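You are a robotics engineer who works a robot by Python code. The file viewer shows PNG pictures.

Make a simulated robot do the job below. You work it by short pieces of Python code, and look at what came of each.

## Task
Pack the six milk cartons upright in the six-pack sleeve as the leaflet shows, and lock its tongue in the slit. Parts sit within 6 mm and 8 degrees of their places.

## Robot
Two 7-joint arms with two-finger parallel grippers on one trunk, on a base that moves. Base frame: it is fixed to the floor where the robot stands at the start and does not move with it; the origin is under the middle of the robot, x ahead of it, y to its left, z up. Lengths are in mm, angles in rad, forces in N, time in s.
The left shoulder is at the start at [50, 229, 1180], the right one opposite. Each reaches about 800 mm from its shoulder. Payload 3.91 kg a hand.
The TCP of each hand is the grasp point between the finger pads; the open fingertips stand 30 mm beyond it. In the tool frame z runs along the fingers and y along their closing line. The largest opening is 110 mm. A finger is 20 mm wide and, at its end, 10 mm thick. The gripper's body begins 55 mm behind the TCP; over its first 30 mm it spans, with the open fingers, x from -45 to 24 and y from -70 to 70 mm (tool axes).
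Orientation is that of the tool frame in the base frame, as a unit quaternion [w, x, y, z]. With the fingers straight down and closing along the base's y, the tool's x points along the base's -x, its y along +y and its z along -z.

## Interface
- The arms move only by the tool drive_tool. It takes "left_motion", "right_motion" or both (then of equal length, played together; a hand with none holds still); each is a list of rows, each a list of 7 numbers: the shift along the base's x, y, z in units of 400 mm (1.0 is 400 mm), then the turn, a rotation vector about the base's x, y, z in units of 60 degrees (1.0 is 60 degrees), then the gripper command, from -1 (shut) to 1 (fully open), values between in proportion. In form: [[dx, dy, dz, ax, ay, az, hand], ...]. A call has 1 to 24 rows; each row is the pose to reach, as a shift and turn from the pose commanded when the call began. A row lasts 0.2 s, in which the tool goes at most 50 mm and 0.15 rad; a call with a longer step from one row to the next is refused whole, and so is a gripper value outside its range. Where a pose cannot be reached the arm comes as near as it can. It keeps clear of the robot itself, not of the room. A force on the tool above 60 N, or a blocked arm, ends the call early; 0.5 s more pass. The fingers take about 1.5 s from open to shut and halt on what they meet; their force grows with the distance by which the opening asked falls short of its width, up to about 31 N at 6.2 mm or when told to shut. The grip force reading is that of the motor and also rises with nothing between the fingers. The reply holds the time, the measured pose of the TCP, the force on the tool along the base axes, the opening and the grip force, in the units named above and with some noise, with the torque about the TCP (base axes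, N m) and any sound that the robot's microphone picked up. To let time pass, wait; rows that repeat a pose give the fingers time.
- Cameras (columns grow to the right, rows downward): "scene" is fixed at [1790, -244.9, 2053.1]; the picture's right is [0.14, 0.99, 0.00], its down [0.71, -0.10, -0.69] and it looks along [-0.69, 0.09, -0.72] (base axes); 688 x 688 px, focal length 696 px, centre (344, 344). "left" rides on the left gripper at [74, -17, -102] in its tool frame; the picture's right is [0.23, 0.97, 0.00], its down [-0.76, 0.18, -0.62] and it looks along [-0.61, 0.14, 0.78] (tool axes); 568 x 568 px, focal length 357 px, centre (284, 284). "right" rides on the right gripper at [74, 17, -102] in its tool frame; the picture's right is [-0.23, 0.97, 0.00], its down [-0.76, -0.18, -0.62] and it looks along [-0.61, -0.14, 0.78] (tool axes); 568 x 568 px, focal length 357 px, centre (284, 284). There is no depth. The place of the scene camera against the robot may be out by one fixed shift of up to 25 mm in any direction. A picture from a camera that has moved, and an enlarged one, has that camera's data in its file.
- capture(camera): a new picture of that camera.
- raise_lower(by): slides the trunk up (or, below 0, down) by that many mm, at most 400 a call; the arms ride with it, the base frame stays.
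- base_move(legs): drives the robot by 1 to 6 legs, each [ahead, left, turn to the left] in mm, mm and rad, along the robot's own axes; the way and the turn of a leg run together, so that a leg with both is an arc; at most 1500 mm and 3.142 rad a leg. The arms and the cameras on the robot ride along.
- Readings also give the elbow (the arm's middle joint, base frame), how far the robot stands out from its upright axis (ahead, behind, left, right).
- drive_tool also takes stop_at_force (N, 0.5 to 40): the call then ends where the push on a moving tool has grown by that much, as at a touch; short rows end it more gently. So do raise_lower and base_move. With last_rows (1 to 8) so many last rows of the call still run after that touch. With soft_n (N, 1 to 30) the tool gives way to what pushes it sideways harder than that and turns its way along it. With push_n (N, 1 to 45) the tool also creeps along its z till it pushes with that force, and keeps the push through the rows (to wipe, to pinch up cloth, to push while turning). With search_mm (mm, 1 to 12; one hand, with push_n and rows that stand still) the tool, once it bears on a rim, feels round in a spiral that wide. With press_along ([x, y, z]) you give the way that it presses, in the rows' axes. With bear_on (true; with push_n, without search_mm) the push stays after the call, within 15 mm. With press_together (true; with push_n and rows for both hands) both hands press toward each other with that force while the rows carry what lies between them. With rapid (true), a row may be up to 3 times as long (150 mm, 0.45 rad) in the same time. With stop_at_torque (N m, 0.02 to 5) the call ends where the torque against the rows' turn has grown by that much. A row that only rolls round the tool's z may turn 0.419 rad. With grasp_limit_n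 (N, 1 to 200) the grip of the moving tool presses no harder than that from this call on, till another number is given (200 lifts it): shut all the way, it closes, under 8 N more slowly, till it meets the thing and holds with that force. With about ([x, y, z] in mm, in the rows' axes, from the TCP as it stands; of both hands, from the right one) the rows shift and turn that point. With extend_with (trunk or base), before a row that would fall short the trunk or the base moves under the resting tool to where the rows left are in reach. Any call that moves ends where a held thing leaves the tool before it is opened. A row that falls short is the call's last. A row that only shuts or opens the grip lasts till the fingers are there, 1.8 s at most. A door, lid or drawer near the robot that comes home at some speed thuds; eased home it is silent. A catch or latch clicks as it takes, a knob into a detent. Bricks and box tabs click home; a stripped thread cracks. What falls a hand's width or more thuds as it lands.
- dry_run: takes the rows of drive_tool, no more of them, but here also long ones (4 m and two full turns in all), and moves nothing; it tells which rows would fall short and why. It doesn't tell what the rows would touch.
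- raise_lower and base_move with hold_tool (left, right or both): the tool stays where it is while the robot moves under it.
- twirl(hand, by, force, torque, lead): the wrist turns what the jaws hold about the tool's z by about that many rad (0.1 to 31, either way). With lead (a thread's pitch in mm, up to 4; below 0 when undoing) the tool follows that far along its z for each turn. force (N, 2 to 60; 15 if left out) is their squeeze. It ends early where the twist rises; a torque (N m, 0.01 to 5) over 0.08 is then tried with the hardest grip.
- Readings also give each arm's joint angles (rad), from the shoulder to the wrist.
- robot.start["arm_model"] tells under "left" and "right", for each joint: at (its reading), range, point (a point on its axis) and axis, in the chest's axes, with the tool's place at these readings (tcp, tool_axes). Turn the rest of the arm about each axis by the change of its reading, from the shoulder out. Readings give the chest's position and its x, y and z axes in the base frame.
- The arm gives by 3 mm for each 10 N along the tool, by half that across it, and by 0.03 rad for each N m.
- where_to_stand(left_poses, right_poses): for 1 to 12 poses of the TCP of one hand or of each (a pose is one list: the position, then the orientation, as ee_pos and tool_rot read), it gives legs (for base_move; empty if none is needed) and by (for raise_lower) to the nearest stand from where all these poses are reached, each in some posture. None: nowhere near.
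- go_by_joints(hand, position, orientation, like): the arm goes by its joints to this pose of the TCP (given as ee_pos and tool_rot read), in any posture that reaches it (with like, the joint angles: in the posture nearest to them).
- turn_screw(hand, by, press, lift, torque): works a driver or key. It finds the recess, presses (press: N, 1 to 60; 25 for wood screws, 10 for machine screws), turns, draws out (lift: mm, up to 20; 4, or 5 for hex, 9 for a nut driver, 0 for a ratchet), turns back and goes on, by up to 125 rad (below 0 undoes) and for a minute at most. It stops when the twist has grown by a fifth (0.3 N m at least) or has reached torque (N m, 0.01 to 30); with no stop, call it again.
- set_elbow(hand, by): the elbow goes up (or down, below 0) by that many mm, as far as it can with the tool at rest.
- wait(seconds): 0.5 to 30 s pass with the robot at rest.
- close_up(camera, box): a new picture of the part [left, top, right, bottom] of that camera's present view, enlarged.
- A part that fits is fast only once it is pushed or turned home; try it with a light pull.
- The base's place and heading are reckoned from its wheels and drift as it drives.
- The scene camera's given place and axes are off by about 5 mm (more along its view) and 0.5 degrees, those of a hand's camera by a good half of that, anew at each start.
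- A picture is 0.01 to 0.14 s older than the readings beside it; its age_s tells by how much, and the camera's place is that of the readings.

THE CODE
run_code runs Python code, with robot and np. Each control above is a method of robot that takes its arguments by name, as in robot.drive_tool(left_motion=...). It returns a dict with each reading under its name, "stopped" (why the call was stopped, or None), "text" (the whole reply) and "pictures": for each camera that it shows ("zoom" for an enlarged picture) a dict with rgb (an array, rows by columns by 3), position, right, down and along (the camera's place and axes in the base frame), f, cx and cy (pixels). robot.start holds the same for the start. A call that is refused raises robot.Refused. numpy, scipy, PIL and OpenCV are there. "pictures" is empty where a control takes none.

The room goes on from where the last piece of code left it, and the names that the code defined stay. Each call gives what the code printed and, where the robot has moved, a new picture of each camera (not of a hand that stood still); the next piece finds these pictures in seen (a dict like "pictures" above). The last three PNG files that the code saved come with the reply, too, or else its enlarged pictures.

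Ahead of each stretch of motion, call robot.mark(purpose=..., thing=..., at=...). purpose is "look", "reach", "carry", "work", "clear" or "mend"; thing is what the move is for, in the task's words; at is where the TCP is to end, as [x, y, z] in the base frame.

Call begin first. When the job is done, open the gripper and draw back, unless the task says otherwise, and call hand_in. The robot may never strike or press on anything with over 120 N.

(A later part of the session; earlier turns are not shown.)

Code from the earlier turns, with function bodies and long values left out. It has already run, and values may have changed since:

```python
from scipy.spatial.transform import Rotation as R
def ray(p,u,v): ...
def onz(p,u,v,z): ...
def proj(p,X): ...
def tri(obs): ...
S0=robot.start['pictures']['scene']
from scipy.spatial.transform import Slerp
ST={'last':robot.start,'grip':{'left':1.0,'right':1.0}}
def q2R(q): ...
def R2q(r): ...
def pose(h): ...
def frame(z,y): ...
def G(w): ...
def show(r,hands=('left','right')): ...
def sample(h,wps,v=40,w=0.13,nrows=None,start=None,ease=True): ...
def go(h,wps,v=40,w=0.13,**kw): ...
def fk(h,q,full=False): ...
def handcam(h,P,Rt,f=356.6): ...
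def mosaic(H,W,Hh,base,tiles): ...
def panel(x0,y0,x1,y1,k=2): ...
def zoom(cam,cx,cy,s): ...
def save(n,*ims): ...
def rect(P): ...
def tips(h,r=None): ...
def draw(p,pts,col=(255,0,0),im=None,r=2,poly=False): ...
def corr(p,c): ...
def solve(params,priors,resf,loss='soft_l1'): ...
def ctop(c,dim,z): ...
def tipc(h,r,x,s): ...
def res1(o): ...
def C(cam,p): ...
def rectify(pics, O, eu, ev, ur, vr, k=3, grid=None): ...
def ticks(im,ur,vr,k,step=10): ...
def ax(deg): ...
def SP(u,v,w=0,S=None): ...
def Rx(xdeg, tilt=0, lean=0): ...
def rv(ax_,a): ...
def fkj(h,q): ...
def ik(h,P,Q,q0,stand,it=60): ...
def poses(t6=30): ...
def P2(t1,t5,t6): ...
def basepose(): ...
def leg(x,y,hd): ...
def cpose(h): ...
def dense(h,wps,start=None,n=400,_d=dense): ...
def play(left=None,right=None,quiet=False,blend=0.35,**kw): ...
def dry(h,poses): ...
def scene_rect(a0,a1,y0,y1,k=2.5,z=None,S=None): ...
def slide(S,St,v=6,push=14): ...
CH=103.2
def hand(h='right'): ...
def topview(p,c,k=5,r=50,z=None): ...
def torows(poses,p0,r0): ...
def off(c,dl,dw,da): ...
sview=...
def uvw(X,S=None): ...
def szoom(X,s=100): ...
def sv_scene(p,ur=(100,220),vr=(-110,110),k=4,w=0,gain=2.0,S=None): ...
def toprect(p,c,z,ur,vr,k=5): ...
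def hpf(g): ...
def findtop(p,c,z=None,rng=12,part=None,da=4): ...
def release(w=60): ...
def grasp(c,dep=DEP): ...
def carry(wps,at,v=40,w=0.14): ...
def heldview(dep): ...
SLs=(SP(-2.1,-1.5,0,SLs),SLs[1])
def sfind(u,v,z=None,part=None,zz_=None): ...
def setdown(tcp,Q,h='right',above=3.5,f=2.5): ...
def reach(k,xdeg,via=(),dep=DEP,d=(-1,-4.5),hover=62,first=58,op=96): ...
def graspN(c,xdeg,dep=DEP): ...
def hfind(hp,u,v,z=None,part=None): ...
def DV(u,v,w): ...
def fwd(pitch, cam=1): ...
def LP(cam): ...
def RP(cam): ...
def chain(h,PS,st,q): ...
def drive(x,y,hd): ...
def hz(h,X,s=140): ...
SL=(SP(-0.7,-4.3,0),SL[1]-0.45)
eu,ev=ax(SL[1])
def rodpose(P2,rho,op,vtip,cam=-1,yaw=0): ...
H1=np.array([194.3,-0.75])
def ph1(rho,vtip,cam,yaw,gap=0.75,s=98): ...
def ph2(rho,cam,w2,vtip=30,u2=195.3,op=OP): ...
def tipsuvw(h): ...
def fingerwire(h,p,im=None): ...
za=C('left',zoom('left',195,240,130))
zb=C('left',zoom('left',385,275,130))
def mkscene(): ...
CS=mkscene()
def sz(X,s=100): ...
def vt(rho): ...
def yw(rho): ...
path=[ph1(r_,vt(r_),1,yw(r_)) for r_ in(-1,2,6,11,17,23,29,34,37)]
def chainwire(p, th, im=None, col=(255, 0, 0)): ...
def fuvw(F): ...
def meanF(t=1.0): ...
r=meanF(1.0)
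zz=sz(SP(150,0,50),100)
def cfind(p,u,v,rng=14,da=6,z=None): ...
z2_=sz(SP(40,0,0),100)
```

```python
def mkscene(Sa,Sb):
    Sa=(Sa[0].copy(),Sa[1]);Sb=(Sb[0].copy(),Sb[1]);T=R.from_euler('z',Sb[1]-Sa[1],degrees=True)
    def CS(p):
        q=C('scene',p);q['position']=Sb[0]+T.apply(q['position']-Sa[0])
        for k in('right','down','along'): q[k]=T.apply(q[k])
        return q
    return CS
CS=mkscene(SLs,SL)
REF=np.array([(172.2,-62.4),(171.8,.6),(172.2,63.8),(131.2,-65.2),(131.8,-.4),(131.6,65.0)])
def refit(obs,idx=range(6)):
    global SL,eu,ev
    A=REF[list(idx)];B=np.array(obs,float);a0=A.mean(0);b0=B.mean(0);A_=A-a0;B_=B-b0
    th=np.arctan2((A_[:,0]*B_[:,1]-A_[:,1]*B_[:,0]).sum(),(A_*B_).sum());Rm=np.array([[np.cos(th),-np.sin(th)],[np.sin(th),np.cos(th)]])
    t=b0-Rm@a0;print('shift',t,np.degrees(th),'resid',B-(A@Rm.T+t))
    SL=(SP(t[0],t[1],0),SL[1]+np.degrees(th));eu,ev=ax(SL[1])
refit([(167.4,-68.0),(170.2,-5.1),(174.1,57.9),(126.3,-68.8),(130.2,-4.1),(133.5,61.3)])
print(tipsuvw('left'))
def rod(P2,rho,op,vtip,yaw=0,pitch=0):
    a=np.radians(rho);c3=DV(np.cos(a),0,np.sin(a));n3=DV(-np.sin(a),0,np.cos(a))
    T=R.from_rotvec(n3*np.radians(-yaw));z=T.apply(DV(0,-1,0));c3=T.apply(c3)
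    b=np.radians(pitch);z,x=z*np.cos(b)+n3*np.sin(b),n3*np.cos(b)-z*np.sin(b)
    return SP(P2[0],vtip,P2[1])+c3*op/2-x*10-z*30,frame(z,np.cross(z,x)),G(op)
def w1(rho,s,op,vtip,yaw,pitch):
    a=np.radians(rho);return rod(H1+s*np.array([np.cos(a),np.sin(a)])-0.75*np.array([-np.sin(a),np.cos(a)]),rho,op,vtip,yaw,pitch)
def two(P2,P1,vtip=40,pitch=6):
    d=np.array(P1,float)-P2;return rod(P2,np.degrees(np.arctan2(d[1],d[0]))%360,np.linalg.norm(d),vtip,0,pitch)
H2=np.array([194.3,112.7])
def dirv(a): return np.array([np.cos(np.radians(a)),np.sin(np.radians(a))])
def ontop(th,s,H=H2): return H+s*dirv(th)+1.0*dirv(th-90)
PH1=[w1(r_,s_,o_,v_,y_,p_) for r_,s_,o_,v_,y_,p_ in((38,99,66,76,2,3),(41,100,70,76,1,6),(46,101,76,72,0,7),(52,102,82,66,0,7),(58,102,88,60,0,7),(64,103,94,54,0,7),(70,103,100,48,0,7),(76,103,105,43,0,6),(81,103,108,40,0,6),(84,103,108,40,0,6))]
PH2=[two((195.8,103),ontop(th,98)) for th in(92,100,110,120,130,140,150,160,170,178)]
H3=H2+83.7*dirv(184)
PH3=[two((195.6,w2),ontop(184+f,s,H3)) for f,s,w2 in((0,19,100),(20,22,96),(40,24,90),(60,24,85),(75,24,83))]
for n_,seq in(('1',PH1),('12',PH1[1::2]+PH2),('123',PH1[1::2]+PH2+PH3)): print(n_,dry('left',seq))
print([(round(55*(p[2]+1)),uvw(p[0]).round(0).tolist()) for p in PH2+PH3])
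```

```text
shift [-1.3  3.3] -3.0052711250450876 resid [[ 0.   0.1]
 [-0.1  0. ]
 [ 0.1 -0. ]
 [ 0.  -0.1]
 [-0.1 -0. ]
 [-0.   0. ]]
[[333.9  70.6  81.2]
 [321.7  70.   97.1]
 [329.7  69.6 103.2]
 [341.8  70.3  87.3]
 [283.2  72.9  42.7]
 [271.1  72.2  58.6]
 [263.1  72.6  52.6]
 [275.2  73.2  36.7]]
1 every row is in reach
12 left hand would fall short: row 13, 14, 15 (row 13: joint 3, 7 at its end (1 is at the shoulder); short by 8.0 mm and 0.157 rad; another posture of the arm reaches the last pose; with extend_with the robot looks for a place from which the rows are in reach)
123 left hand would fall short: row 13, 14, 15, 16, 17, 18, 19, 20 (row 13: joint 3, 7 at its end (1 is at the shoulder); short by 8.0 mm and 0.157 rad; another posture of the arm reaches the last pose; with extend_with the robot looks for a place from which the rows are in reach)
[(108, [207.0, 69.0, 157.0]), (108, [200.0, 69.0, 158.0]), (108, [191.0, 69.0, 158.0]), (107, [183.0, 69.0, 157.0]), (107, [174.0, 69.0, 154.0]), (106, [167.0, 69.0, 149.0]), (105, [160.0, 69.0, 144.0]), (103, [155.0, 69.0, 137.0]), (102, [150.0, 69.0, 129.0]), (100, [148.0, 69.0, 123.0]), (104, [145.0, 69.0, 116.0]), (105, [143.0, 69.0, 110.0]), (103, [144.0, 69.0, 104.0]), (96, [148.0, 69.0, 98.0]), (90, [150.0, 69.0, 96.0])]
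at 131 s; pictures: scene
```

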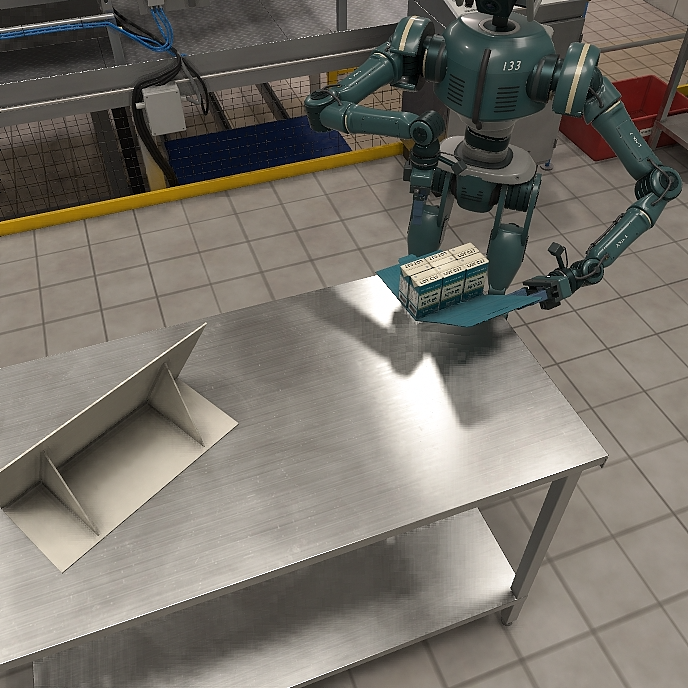

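```python
def two(P2,P1,vtip=40,pitch=6,yaw=0):
    d=np.array(P1,float)-P2;return rod(P2,np.degrees(np.arctan2(d[1],d[0]))%360,np.linalg.norm(d),vtip,yaw,pitch)
for pit,yaw in((0,0),(3,0),(0,4),(0,-4),(-3,0)):
    PH2=[two((195.8,103),ontop(th,98),40,pit,yaw) for th in(92,100,110,120,130,140,150,160,170,178)]
    PH3=[two((195.6,w2),ontop(184+f,s,H3),40,pit,yaw) for f,s,w2 in((0,19,100),(20,22,96),(40,24,90),(60,24,85),(75,24,83))]
    print(pit,yaw,dry('left',PH1[1::2]+PH2+PH3)[:150])
st=basepose();q=np.array(ST['last']['left_joint angles'])
for p,Q,_ in PH1[1::3]+PH2[::2]+PH3[::2]:
    q,e,m,pts=ik('left',p,Q,q,st);print(round(e,1),np.round(q,2).tolist())
```

```text
0 0 left hand would fall short: row 13, 14, 15, 16, 17, 18, 19, 20 (row 13: joint 3, 7 at its end (1 is at the shoulder); short by 10.0 mm and 0.192 rad; 
3 0 left hand would fall short: row 13, 14, 15, 16, 17, 18, 19, 20 (row 13: joint 3, 7 at its end (1 is at the shoulder); short by 9.0 mm and 0.175 rad; a
0 4 left hand would fall short: row 12, 13, 14, 15, 16, 17, 18, 19, 20 (row 12: joint 3, 7 at its end (1 is at the shoulder); short by 5.0 mm and 0.087 ra
0 -4 left hand would fall short: row 13, 14, 15, 16, 17, 18, 19, 20 (row 13: joint 3, 7 at its end (1 is at the shoulder); short by 6.0 mm and 0.105 rad; a
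-3 0 left hand would fall short: row 13, 14, 15, 16, 17, 18, 19, 20 (row 13: joint 3, 7 at its end (1 is at the shoulder); short by 11.0 mm and 0.209 rad; 
0.0 [0.25, 0.56, -0.23, 1.39, -0.83, 0.7, -2.42]
0.0 [0.23, 0.4, -0.04, 1.53, -1.25, 0.79, -2.4]
0.0 [0.22, 0.39, -0.09, 1.72, -1.49, 0.71, -2.44]
0.0 [0.16, 0.52, -0.31, 1.95, -2.05, 0.36, -2.09]
0.0 [0.16, 0.58, -0.4, 1.98, -2.2, 0.28, -2.19]
0.0 [0.16, 0.6, -0.46, 2.0, -2.34, 0.22, -2.38]
0.0 [0.16, 0.62, -0.53, 1.99, -2.49, 0.15, -2.56]
0.0 [0.16, 0.64, -0.59, 1.96, -2.64, 0.08, -2.74]
0.0 [0.16, 0.64, -0.62, 1.93, -2.74, 0.03, -2.87]
0.0 [0.16, 0.64, -0.64, 1.9, -2.77, -0.01, -2.9]
0.0 [0.17, 0.65, -0.65, 1.87, -2.76, -0.04, -2.91]
at 131 s; pictures: scene
```

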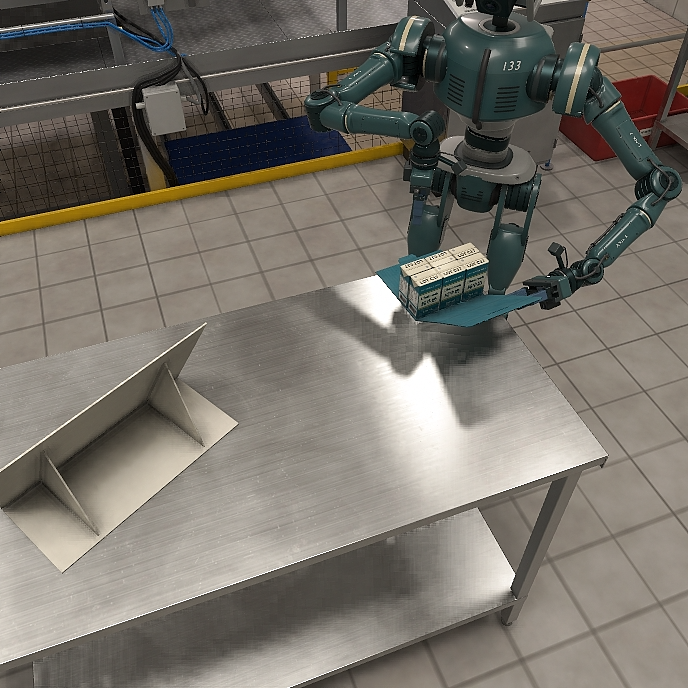

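```python
def rodc(X,th,rho,op,which,vtip=74):
    # finger 'A' (-c side) or 'B' (+c side) lies with its centre over point X of a panel at angle th
    m=dirv(th-90);c=dirv(rho);n=dirv(rho+90);h=5*abs(c@m)+10*abs(n@m);ctr=np.array(X)+h*m
    P2=ctr+10*n+(5*c if which=='A' else -(5+op)*c)
    return rod(P2,rho,op,vtip)
def onwall(th,s): return H1+s*dirv(th)+0.75*dirv(th-90)
PA=[rodc(onwall(t,s),t,r_,o,'B',v_) for t,s,r_,o,v_ in((38,168,38.5,56,73),(40,173,41.5,44,74),(42,179,44,32,74),(44,184,46,20,74),(46,188,48,8,74),(48,190,48,0,74))]
PB=[rodc(onwall(t,s),t,r_,0,'A') for t,s,r_ in((52,182,43),(57,183,36),(62,184,29),(67,185,22),(72,186,15),(77,187,9),(82,188,4),(86,188,1),(88,188,0))]
PC=[rodc(ontop(t,75),t,0,o,'A') for t,o in((94,0),(102,0),(111,8),(120,20),(129,32),(138,44),(147,56),(156,68),(164,80),(171,90),(176,92))]
print(np.array([uvw(p[0]) for p in PA+PB+PC]).round(0).tolist(),uvw(pose('left')[0]))
print(dry('left',PA[1::2]+PB+PC))
robot.mark(purpose='work',thing='six-pack sleeve',at=list(map(float,PB[-1][0])))
ST['cmd']['left']=(pose('left')[0]*0.5+cpose('left')[0]*0.5,cpose('left')[1])
r=play(left=PA+PB+[PB[-1]]*2)
print(fuvw(r['left_contact_force']),fuvw(r['left_torque'])*1000)
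zz=sz(SP(180,0,110),150);save('z',fingerwire('left',zz,chainwire(zz,(88,88,88))))
zz=sz(SP(150,0,50),100);print([cfind(zz,u,v) for u,v in REF])
```

```text
[[308.0, 103.0, 74.0], [314.0, 104.0, 84.0], [320.0, 104.0, 96.0], [324.0, 104.0, 108.0], [327.0, 104.0, 120.0], [326.0, 104.0, 130.0], [319.0, 104.0, 139.0], [308.0, 104.0, 149.0], [296.0, 104.0, 159.0], [282.0, 104.0, 167.0], [266.0, 104.0, 174.0], [250.0, 104.0, 180.0], [233.0, 104.0, 185.0], [219.0, 104.0, 186.0], [212.0, 104.0, 187.0], [201.0, 104.0, 188.0], [192.0, 104.0, 188.0], [185.0, 104.0, 186.0], [181.0, 104.0, 183.0], [177.0, 104.0, 178.0], [173.0, 104.0, 172.0], [171.0, 104.0, 164.0], [170.0, 104.0, 154.0], [171.0, 104.0, 145.0], [172.0, 104.0, 136.0], [171.0, 104.0, 129.0]] [302.7 101.4  71.3]
every row is in reach
left err [-0.9 -0.9 -0.2] [0.22, -0.26, 0.05]
t 134.6 stopped None
left [ 609.9  269.8 1089. ] F [ 1.4 -0.3  0.3] w 0.1 gf 24.4 j [0.37, 1.01, -0.68, 2.04, 0.12, -0.06, -2.26]
[ 1.2 -0.7  0.3] [-9.5 34.8  0. ]
[(0.23, 172.6, -62.0, -0.5), (0.17, 175.1, 2.9, -1.5), (0.18, 163.8, 71.9, -4.5), (0.82, 131.6, -65.0, 1.0), (0.17, 145.7, -12.7, -0.5), (0.22, 119.6, 77.4, 0.0)]
at 135 s; pictures: scene, left, z.png
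```

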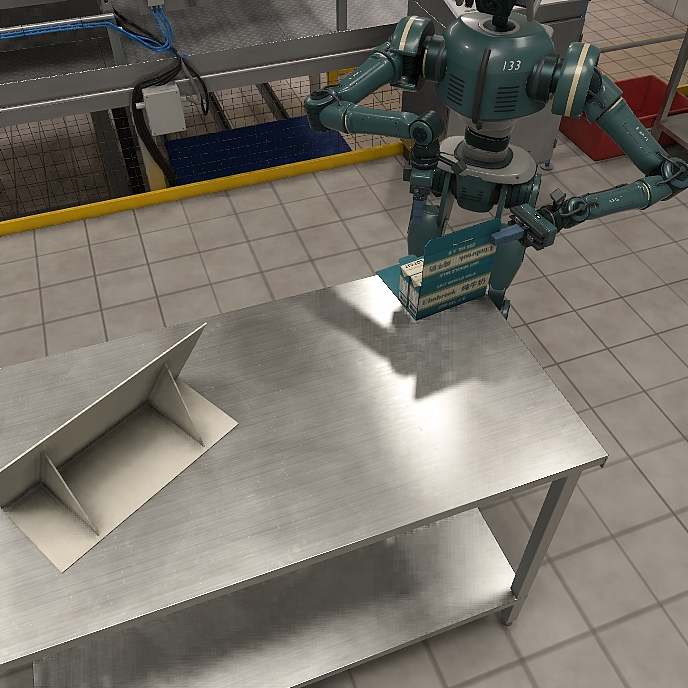

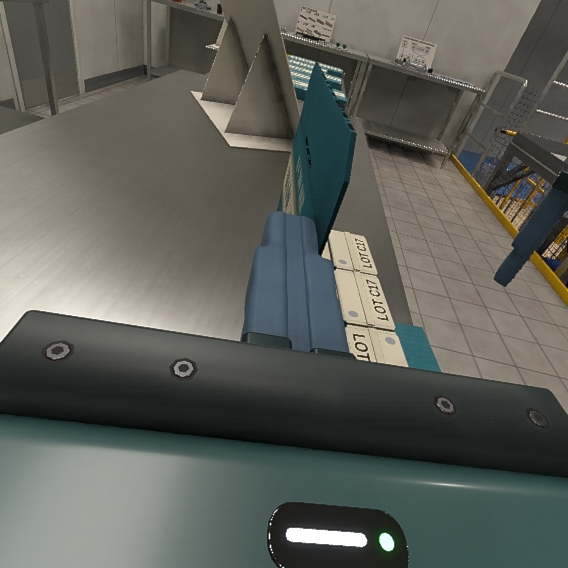

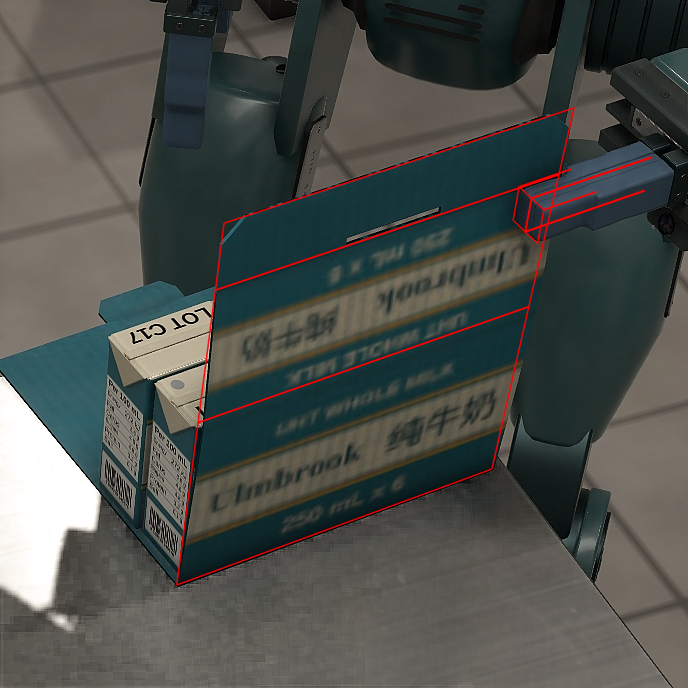

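```python
robot.mark(purpose='work',thing='six-pack sleeve',at=list(map(float,PC[-1][0])))
PC=[rodc(ontop(t,74),t,0,o,'A',73) for t,o in((93,0),(99,0),(106,6),(114,16),(122,26),(130,36),(138,46),(146,56),(154,66),(162,76),(169,86),(174,92),(177,92))]
r=play(left=PC+[PC[-1]]*2)
print(fuvw(r['left_contact_force']),fuvw(r['left_torque'])*1000);print(tipsuvw('left'))
zz=sz(SP(150,0,70),115);save('z',fingerwire('left',zz,chainwire(zz,(90,177,177))),zz)
```

```text
left err [-1.2 -0.4 -0.1] [-0.25, 0.48, -0.08]
t 137.7 stopped None
left [ 572.   256.7 1030. ] F [-0.1 -0.1  0.5] w 91.4 gf 0.0 j [0.17, 0.84, -0.61, 2.02, -0.04, -0.04, -2.32]
[-0.1 -0.1  0.5] [-6.3 44.3 10. ]
[[216.2  73.  117.3]
 [216.4  73.  137.3]
 [226.4  73.  137.2]
 [226.2  72.9 117.2]
 [124.9  73.1 118.2]
 [125.   73.1 138.2]
 [115.   73.1 138.3]
 [114.9  73.1 118.3]]
at 138 s; pictures: scene, left, z.png
```

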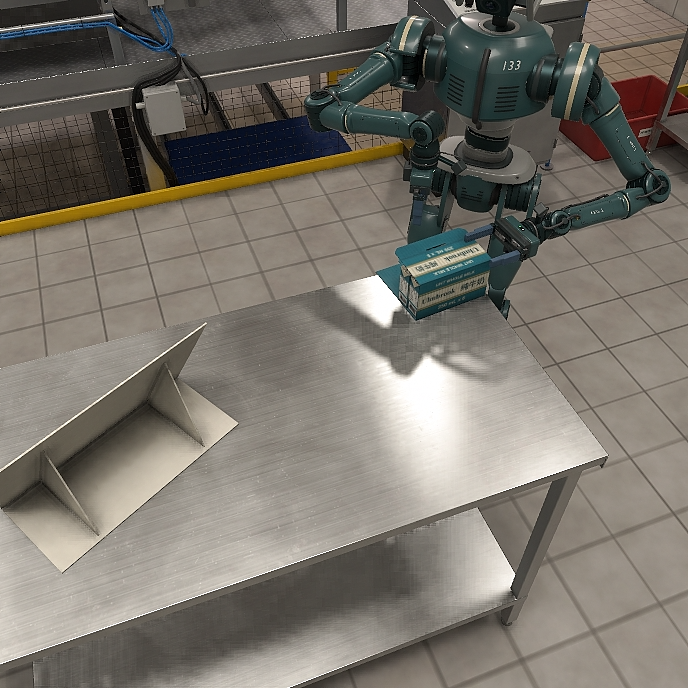

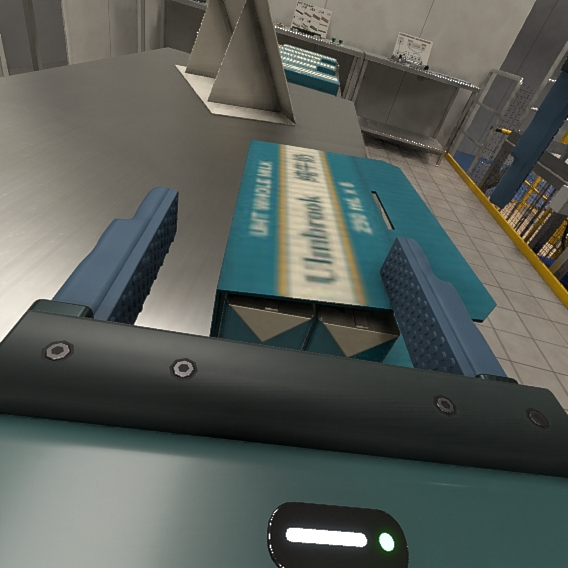

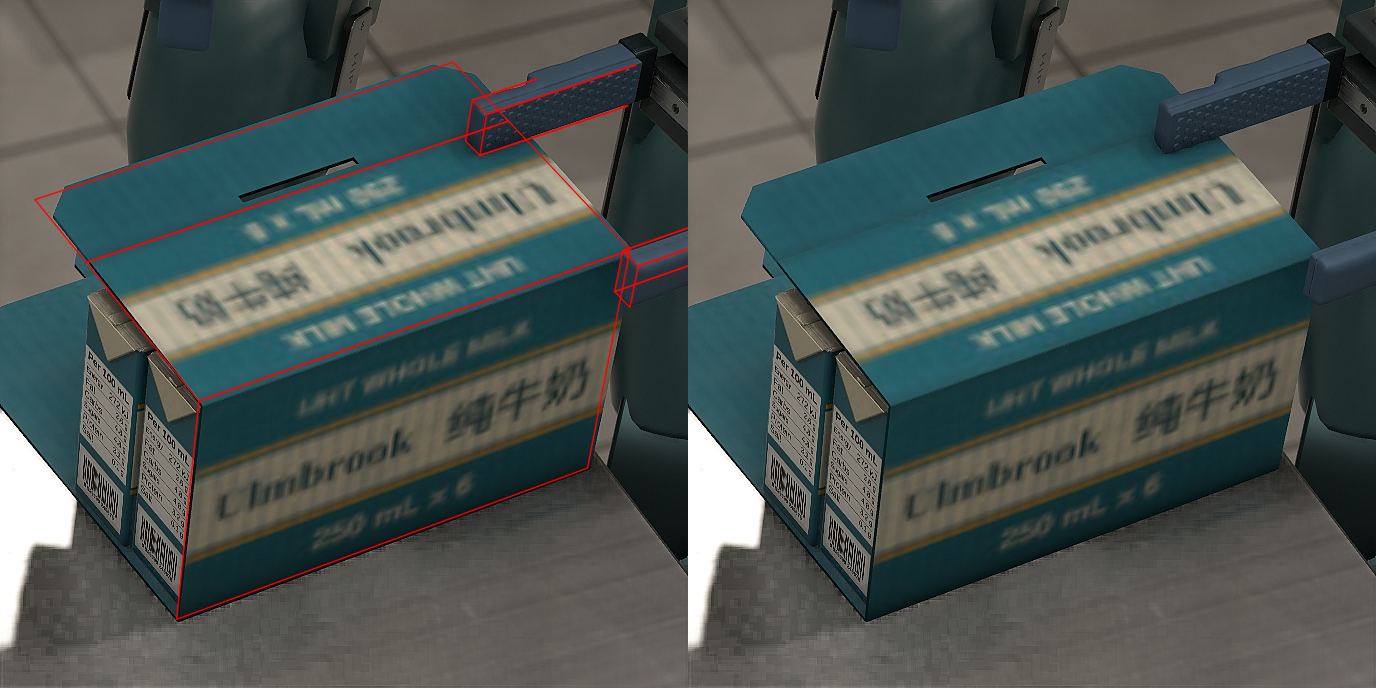

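```python
p,Q=cpose('left')
robot.mark(purpose='reach',thing='six-pack sleeve',at=list(map(float,SP(143,103,132))))
r=play(left=[(p+[0,0,6]-1*eu,Q,G(96)),(p+[0,0,14]-3*eu,Q,G(102)),(p+[0,0,18]-4*eu,Q,G(108))])
print(fuvw(r['left_contact_force']),fuvw(r['left_torque'])*1000);print(tipsuvw('left'))
zz=sz(SP(150,0,70),115);save('z',fingerwire('left',zz,chainwire(zz,(90,177,177))),zz)
```

```text
left err [1.1 0.  1.9] [-0.2, -0.16, -0.17]
t 138.6 stopped None
left [ 570.1  255.7 1050. ] F [ 0.8  1.4 -0.4] w 107.8 gf 0.0 j [0.2, 0.86, -0.62, 2.07, -0.04, -0.09, -2.3]
[ 1.2  1.1 -0.4] [-12.7  25.3 -40. ]
[[222.3  72.5 137.7]
 [222.4  72.6 157.7]
 [232.4  72.5 157.7]
 [232.3  72.4 137.7]
 [114.5  72.8 137.9]
 [114.6  72.9 157.9]
 [104.6  73.  158. ]
 [104.5  72.9 138. ]]
at 139 s; pictures: scene, left, z.png
```

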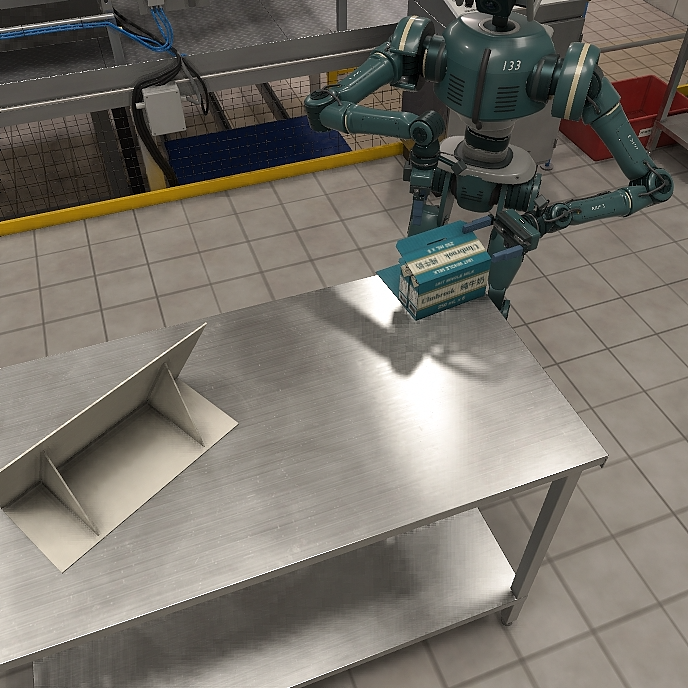

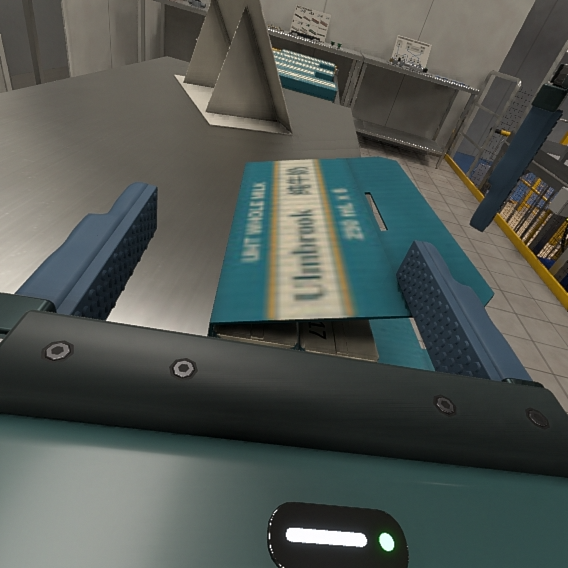

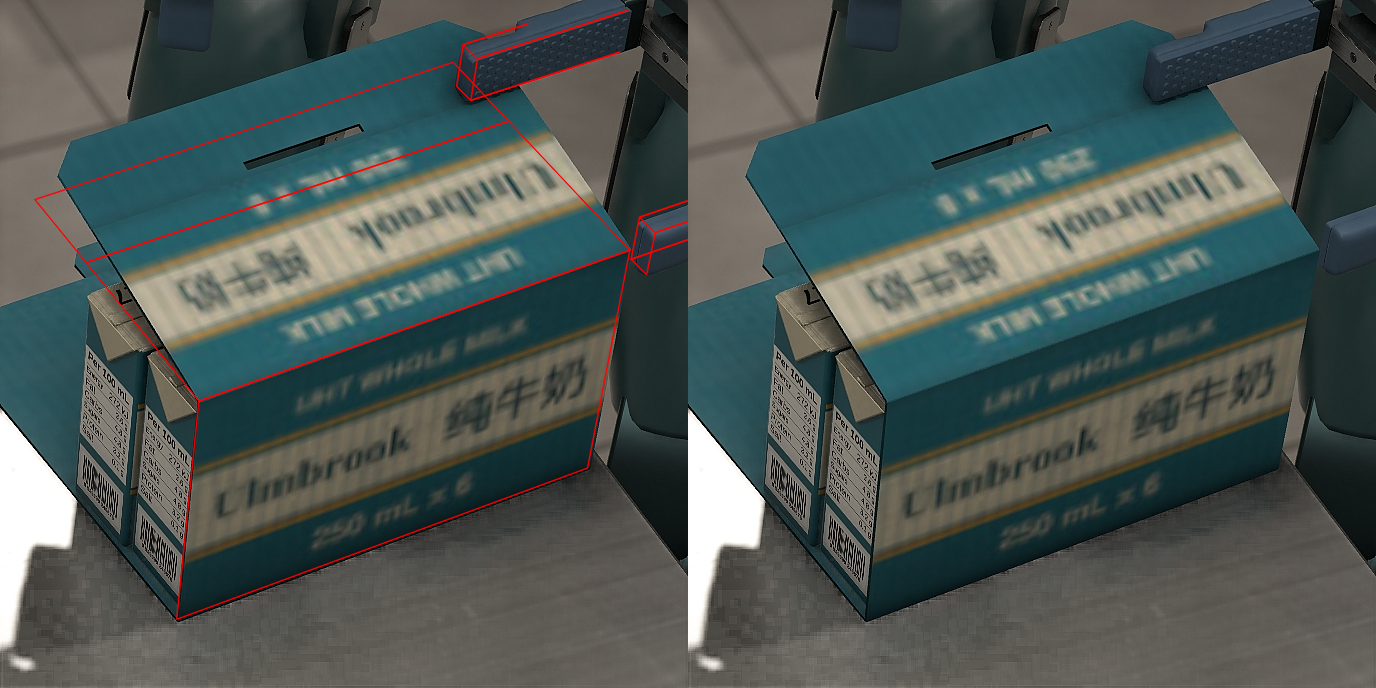

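```python
def vhold(QA,rho,op,vtip,pitch=4):
    a=np.radians(rho);c3=DV(np.cos(a),0,np.sin(a));n3=DV(-np.sin(a),0,np.cos(a));z=DV(0,-1,0);b=np.radians(-pitch)
    z,x=z*np.cos(b)+n3*np.sin(b),n3*np.cos(b)-z*np.sin(b)
    return SP(QA[0],vtip,QA[1])+c3*op/2+x*10-z*30,frame(z,np.cross(z,x)),G(op)
def rtip(T,pitch,v=0,op=0):
    Q=fwd(pitch,1);return SP(T[0],v,T[1])-Q.apply([0,0,30]),Q,G(op)
def rpush(X,th,pitch,v=0,m=None):
    # closed fingertip's centre over point X of a face with outward normal m
    m=dirv(th-90) if m is None else m;c=dirv(90-pitch);return rtip(np.array(X)+m*10*abs(c@m),pitch,v)
VH=[vhold((117,131),-4,100,68),vhold((120,124),-9,91,50),vhold((122,117),-13,84,35),vhold((122,114.5),-15,81,30)]
pathL=sample('left',VH,nrows=10)+[vhold((122,114.3),-15,76.5,30)]*2
rp=rtip((76,138),62,10)
pathR=sample('right',[(SP(20,22,178),Slerp([0,1],R.concatenate([pose('right')[1],rp[1]]))(0.5),G(45)),rp],nrows=12)
print(dry('left',pathL),dry('right',pathR))
robot.mark(purpose='work',thing='six-pack sleeve',at=list(map(float,pathL[-1][0])))
r=play(left=pathL,right=pathR)
print(tipsuvw('left'));print(tipsuvw('right'))
zz=sz(SP(130,0,80),115);save('z',fingerwire('right',zz,fingerwire('left',zz,chainwire(zz,(90,180,180)))),zz)
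```

```text
every row is in reach every row is in reach
left err [-0.1 -1.  -0.5] [-0.12, -0.06, 0.1]
right err [ 1.1 -0.2  0. ] [-0.09, -0.23, 0.25]
t 141.5 stopped None
left [ 577.6  211.4 1017.9] F [-0.5 -0.6  1.3] w 76.7 gf 0.1 j [0.37, 0.77, -0.79, 1.92, 0.1, -0.13, -2.19]
right [ 499.3  133.8 1066.8] F [-1.   0.3 -0.6] w 56.6 gf 0.1 j [1.34, 0.48, -1.34, 1.83, -1.95, 1.3, -1.12]
[[195.7  29.1  94.1]
 [200.8  27.7 113.4]
 [210.5  27.7 110.8]
 [205.3  29.1  91.5]
 [121.6  29.  113.9]
 [126.7  27.6 133.2]
 [117.1  27.6 135.8]
 [111.9  29.  116.5]]
[[ 52.1  -0.7 124.7]
 [ 52.   19.3 124.7]
 [ 43.2  19.2 119.9]
 [ 43.3  -0.8 120. ]
 [102.   -0.4 151.5]
 [101.9  19.6 151.4]
 [110.7  19.6 156.1]
 [110.8  -0.4 156.2]]
at 142 s; pictures: scene, right, left, z.png
```

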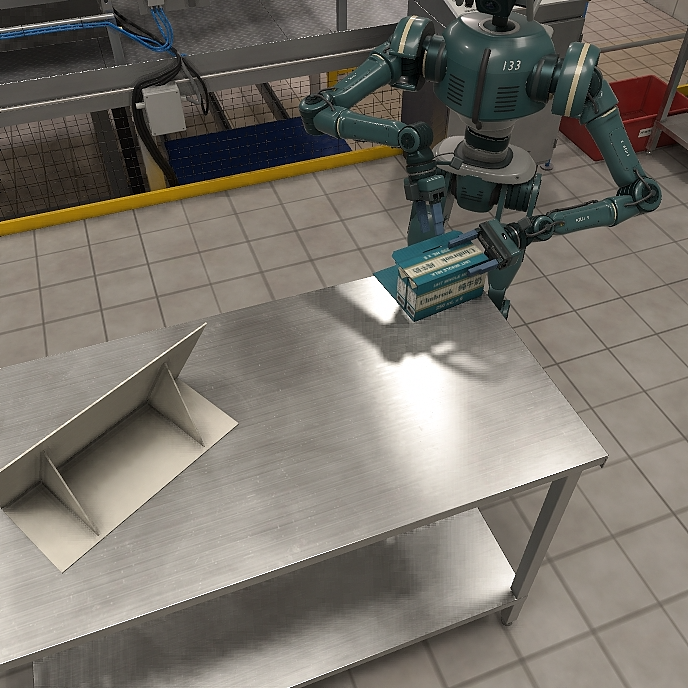

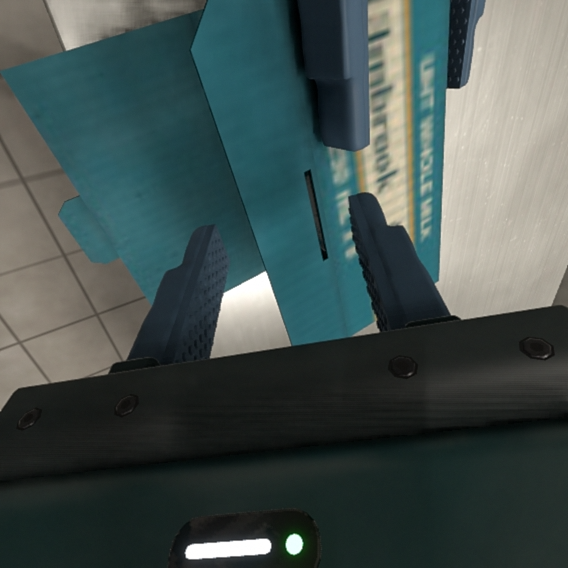

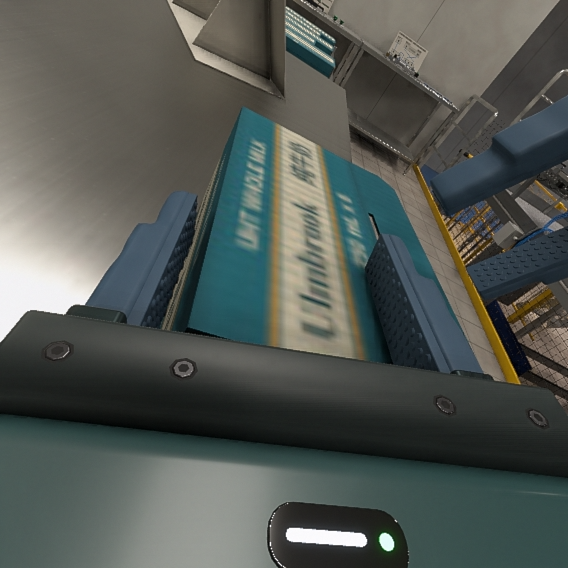

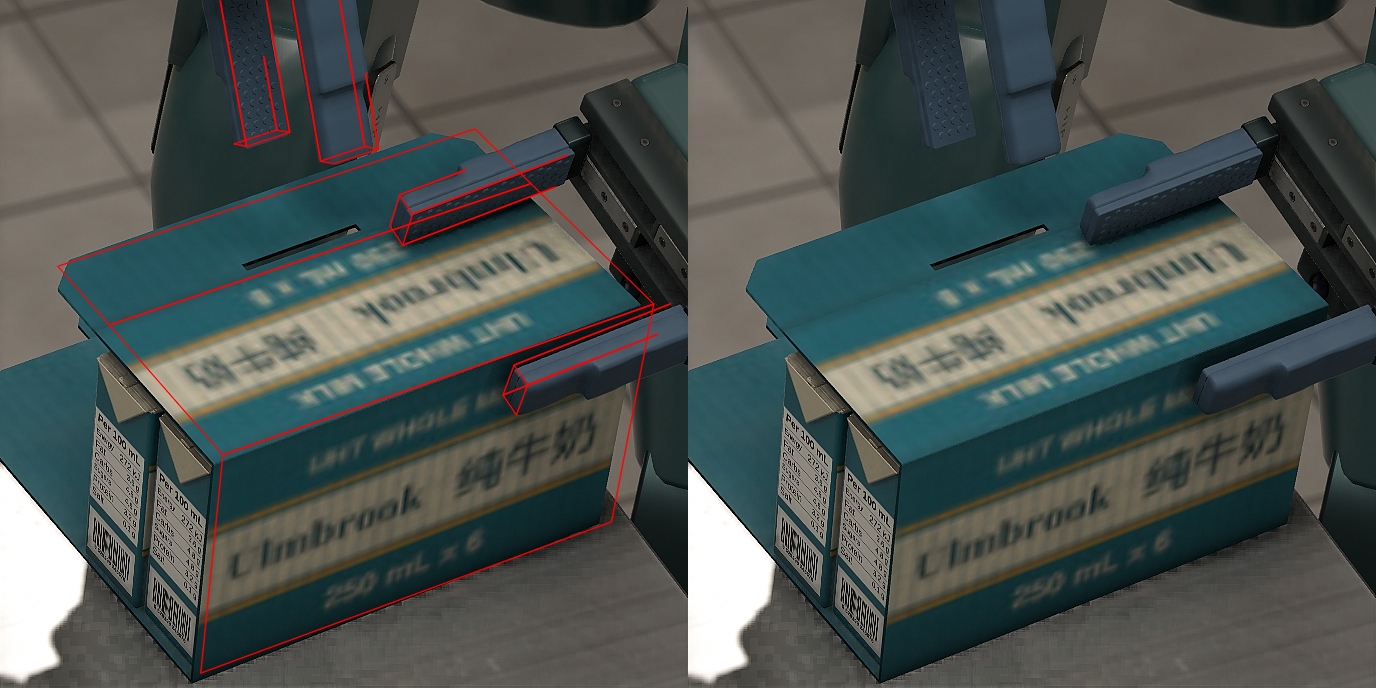

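```python
def model(o):
    du,dv,dth=o['pose'];S=(SP(du,dv,0),SL[1]+dth);t1,t2,t3,tF,tT=o['th']
    h1=np.array([194.3,0.]);h2=h1+112.7*dirv(t1);h3=h2+83.7*dirv(t2);hF=np.array([108.,0]);hT=hF+108*dirv(180-tF)
    def f(part,s,v,out=0):
        # point s along a panel from its root crease; out = distance to the outer side
        h,a,sg={'wall':(h1,t1,-1),'top':(h2,t2,-1),'flap':(h3,t3,-1),'front':(hF,180-tF,1),'tongue':(hT,180-tF-tT,1),'base':(hF,0,-1),'cart':(np.array([0,CH]),0,-1)}[part]
        q=h+s*dirv(a)+out*dirv(a+90*sg);return SP(q[0],v,q[1],S)
    return f
TH=np.array([90,180,180,0,0.])
def fit(obs,thsd=(5,5,5,1,1),psd=(10,10,5),apply=True):
    global SL,TH,eu,ev
    def res(o):
        f=model(o);out=[]
        for p,pt,uv in obs:
            X=f(*pt);out.append((proj(p,X)-uv)*np.linalg.norm(X-p['position'])/p['f']/0.7)
        return out
    o,sd,s=solve({'pose':[0,0,0],'th':TH},{'pose':([0,0,0],psd),'th':(TH,thsd)},res)
    print('pose',o['pose'],sd['pose'],'th',o['th'],sd['th']);print('res',np.array([np.linalg.norm(e)*.7 for e in res(o)]))
    if apply: SL=(SP(o['pose'][0],o['pose'][1],0),SL[1]+o['pose'][2]);TH=o['th'];eu,ev=ax(SL[1])
    return o
def wire(p,im=None,col=(255,0,0),th=None):
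    f=model({'pose':[0,0,0],'th':TH if th is None else th});im=p['rgb'].copy() if im is None else im;W=96.2
    for part,pts in(('wall',[(0,-W),(112.7,-W),(112.7,W),(0,W)]),('top',[(0,-W),(83.7,-W),(83.7,W),(0,W)]),('flap',[(0,-W),(28,-W),(39.8,-W+12),(39.8,W-12),(28,W),(0,W)]),('flap',[(3,-26.5),(7.3,-26.5),(7.3,26.5),(3,26.5)]),('front',[(0,-W),(108,-W),(108,W),(0,W)]),('tongue',[(0,-25),(10,-25),(18,-19),(18,19),(10,25),(0,25)])):
        X=[f(part,s,v) for s,v in pts]
        if all((x-p['position'])@p['along']>10 for x in X): draw(p,X,col,im,poly=True)
    return im
hr=hand('right')
obs=[(zz,('wall',0,-96.2,1.5),(193,682)),(zz,('wall',0,96.2,1.5),(599,524)),(zz,('wall',112.7,-96.2,1.5),(215,462)),(zz,('wall',112.7,96.2,1.5),(640,307)),
(zz,('flap',28,-96.2,1.5),(59,290)),(zz,('flap',39.8,-84.2,1.5),(69,260)),(zz,('flap',39.8,84.2,1.5),(432,134)),(zz,('flap',28,96.2,1.5),(472,141)),
(hr,('front',108,96.2),(2,73)),(hr,('tongue',18,19),(59,213)),(hr,('tongue',0,25),(78,196))]
o=fit(obs)
save('z',wire(zz),wire(hr))
```

```text
pose [-1.4 -8.1  1. ] [0.4 0.3 0.1] th [ 89.9 180.6 178.9  -0.6  -0.2] [0.3 1.6 3.6 0.8 1. ]
res [1.1 0.7 0.3 1.  1.4 0.3 0.4 1.  0.4 1.3 2. ]
at 144 s; pictures: z.png
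```

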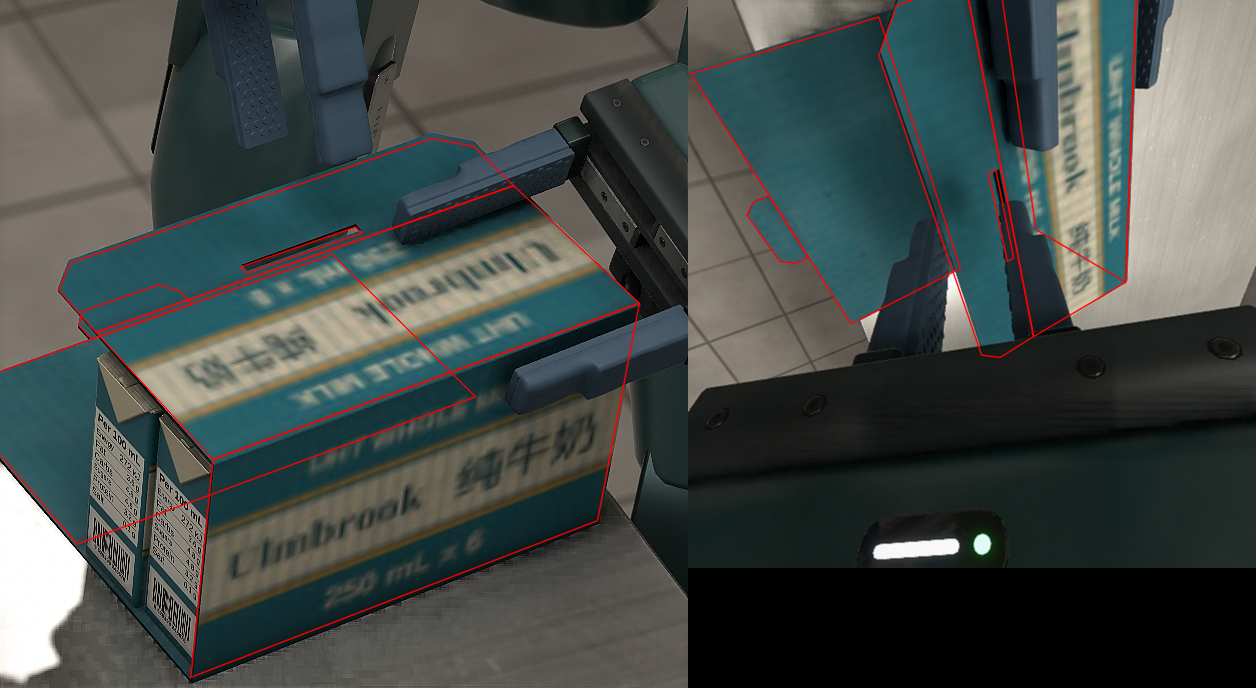

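```python
def onflap(t3,s,H): return H+s*dirv(t3)+1.5*dirv(t3-90)
Hs=np.array([111.0,105.5])
FP=[rtip((78,130),62,10),rtip((80,124),62,10),rpush(onflap(180,24,np.array([110.6,112.7])),180,62,10),rpush(onflap(185,24,Hs+[0,1]),185,62,10)]
FP+=[rpush(onflap(t,s,Hs),t,62,10) for t,s in((194,25),(204,26),(215,28),(226,29),(237,30),(247,31),(256,32),(263,32),(267,32))]
print(np.array([uvw(p[0]+p[1].apply([0,0,30])) for p in FP]).round(0).tolist());print(dry('right',FP))
robot.mark(purpose='work',thing='six-pack sleeve',at=list(map(float,FP[-1][0])))
p,Q=cpose('right')
r=play(right=[(p,Q,-1)]+FP+[FP[-1]]*2,grasp_limit_n=200)
print(fuvw(r['right_contact_force']),fuvw(r['left_contact_force']),tipsuvw('right')[[2,6]])
zz=sz(SP(130,0,80),115);save('z',wire(zz,th=[90,184,267,0,0]),zz)
```

```text
[[78.0, 10.0, 130.0], [80.0, 10.0, 124.0], [87.0, 10.0, 119.0], [87.0, 10.0, 110.0], [86.0, 10.0, 103.0], [86.0, 10.0, 97.0], [87.0, 10.0, 92.0], [88.0, 10.0, 88.0], [89.0, 10.0, 84.0], [92.0, 10.0, 80.0], [95.0, 10.0, 77.0], [97.0, 10.0, 75.0], [99.0, 10.0, 74.0]]
every row is in reach
right err [-2.3 -0.9  1. ] [0.02, -0.07, 0.02]
t 148.1 stopped None
right [ 518.6  133.8 1003.9] F [-4.5 -0.1  4.5] w 0.3 gf 0.1 j [1.25, 0.43, -1.4, 1.71, -2.04, 1.18, -1.18]
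[-4.3  1.4  4.5] [ 0.7 -0.6 -0.3] [[ 87.9  19.9  70.4]
 [105.8  19.9  79.9]]
at 148 s; pictures: scene, right, z.png
```

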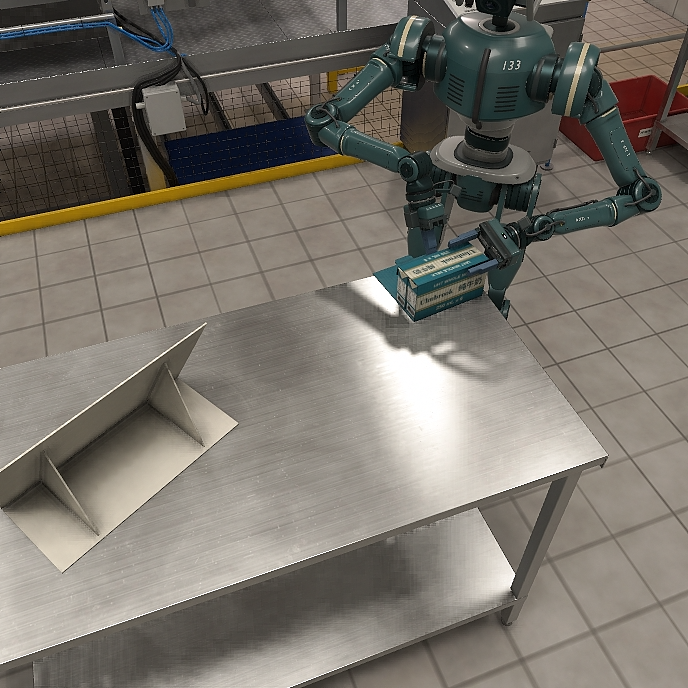

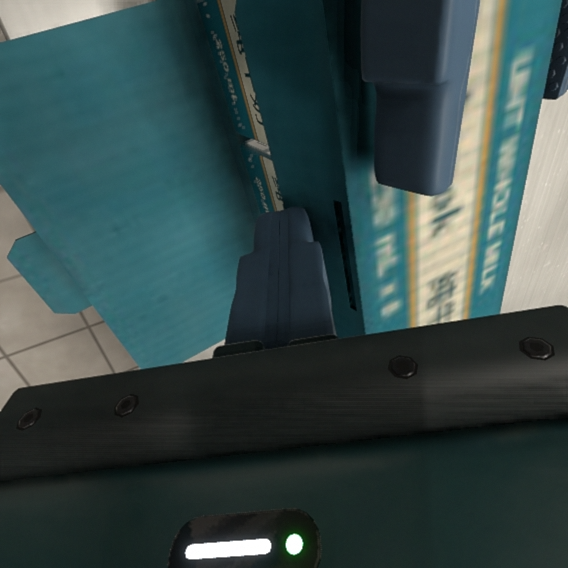

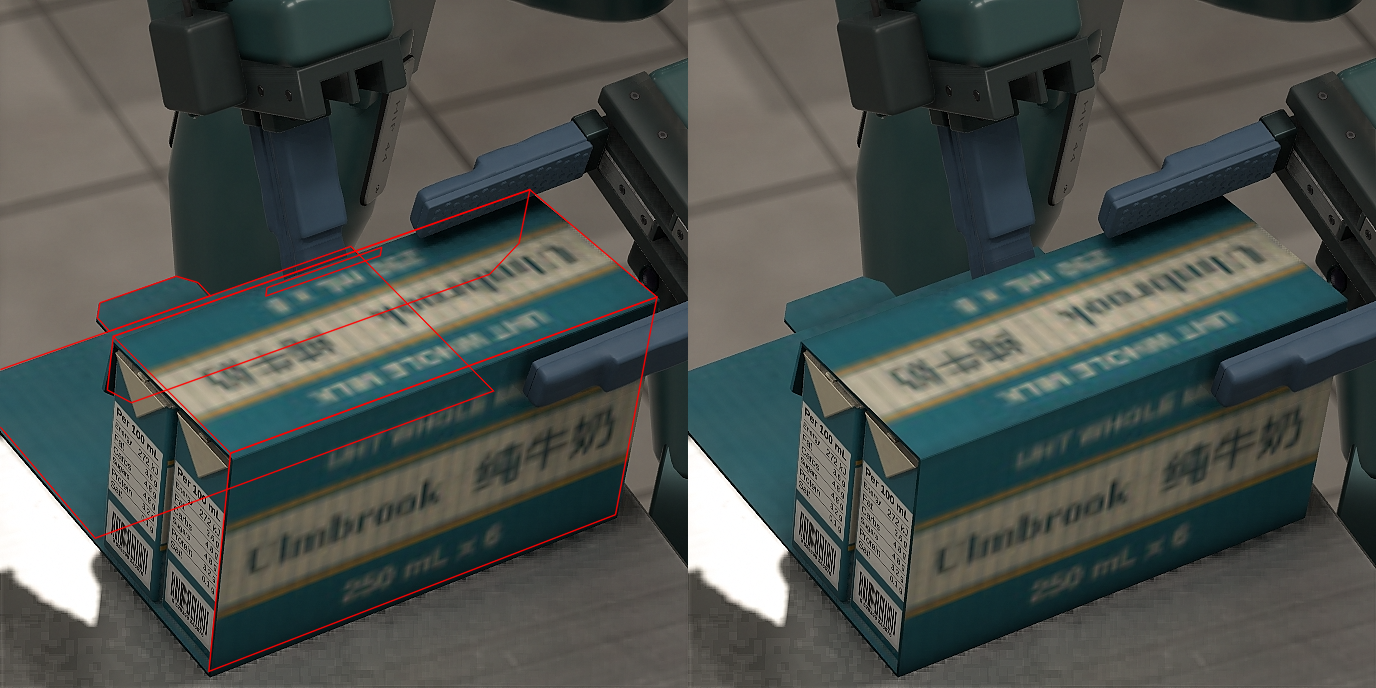

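```python
ST['cmd']['right']=(pose('right')[0]+DV(0.8,0,-1),cpose('right')[1])
wp=[rtip((72,78),58,8,0),rtip((10,62),35,3,16),rtip((-34,22),10,0,26),rtip((-36,-0.75),0,0,26)]
path=sample('right',wp,v=25,w=0.11);d=dry('right',path);print(len(path),d);assert 'every' in d
robot.mark(purpose='reach',thing='tongue',at=list(map(float,rtip((-6,-0.75),0)[0])))
r=play(right=path);print(tipsuvw('right'))
hr=hand('right');zz=sz(SP(90,0,50),130)
za=C('right',zoom('right',300,200,200))
save('z',fingerwire('right',zz,wire(zz,th=[90,180,250,0,0])),zz);save('h',wire(hr,th=[90,180,250,0,0]),fingerwire('right',za,wire(za,th=[90,180,250,0,0])))
```

```text
12 every row is in reach
right err [-0.4  0.1 -0.3] [0.22, -0.25, 0.17]
t 151.0 stopped None
right [381.2  75.  901.2] F [-1.6  0.5  0.6] w 26.2 gf 0.0 j [0.13, 0.83, -0.92, 1.75, -2.76, -0.4, -1.33]
[[-36.3  -9.6 -14.1]
 [-36.3  10.4 -14. ]
 [-36.3  10.4 -24. ]
 [-36.2  -9.6 -24.1]
 [-36.4  -9.7  12.1]
 [-36.5  10.3  12.2]
 [-36.5  10.3  22.2]
 [-36.5  -9.7  22.1]]
at 151 s; pictures: scene, right, z.png, h.png
```

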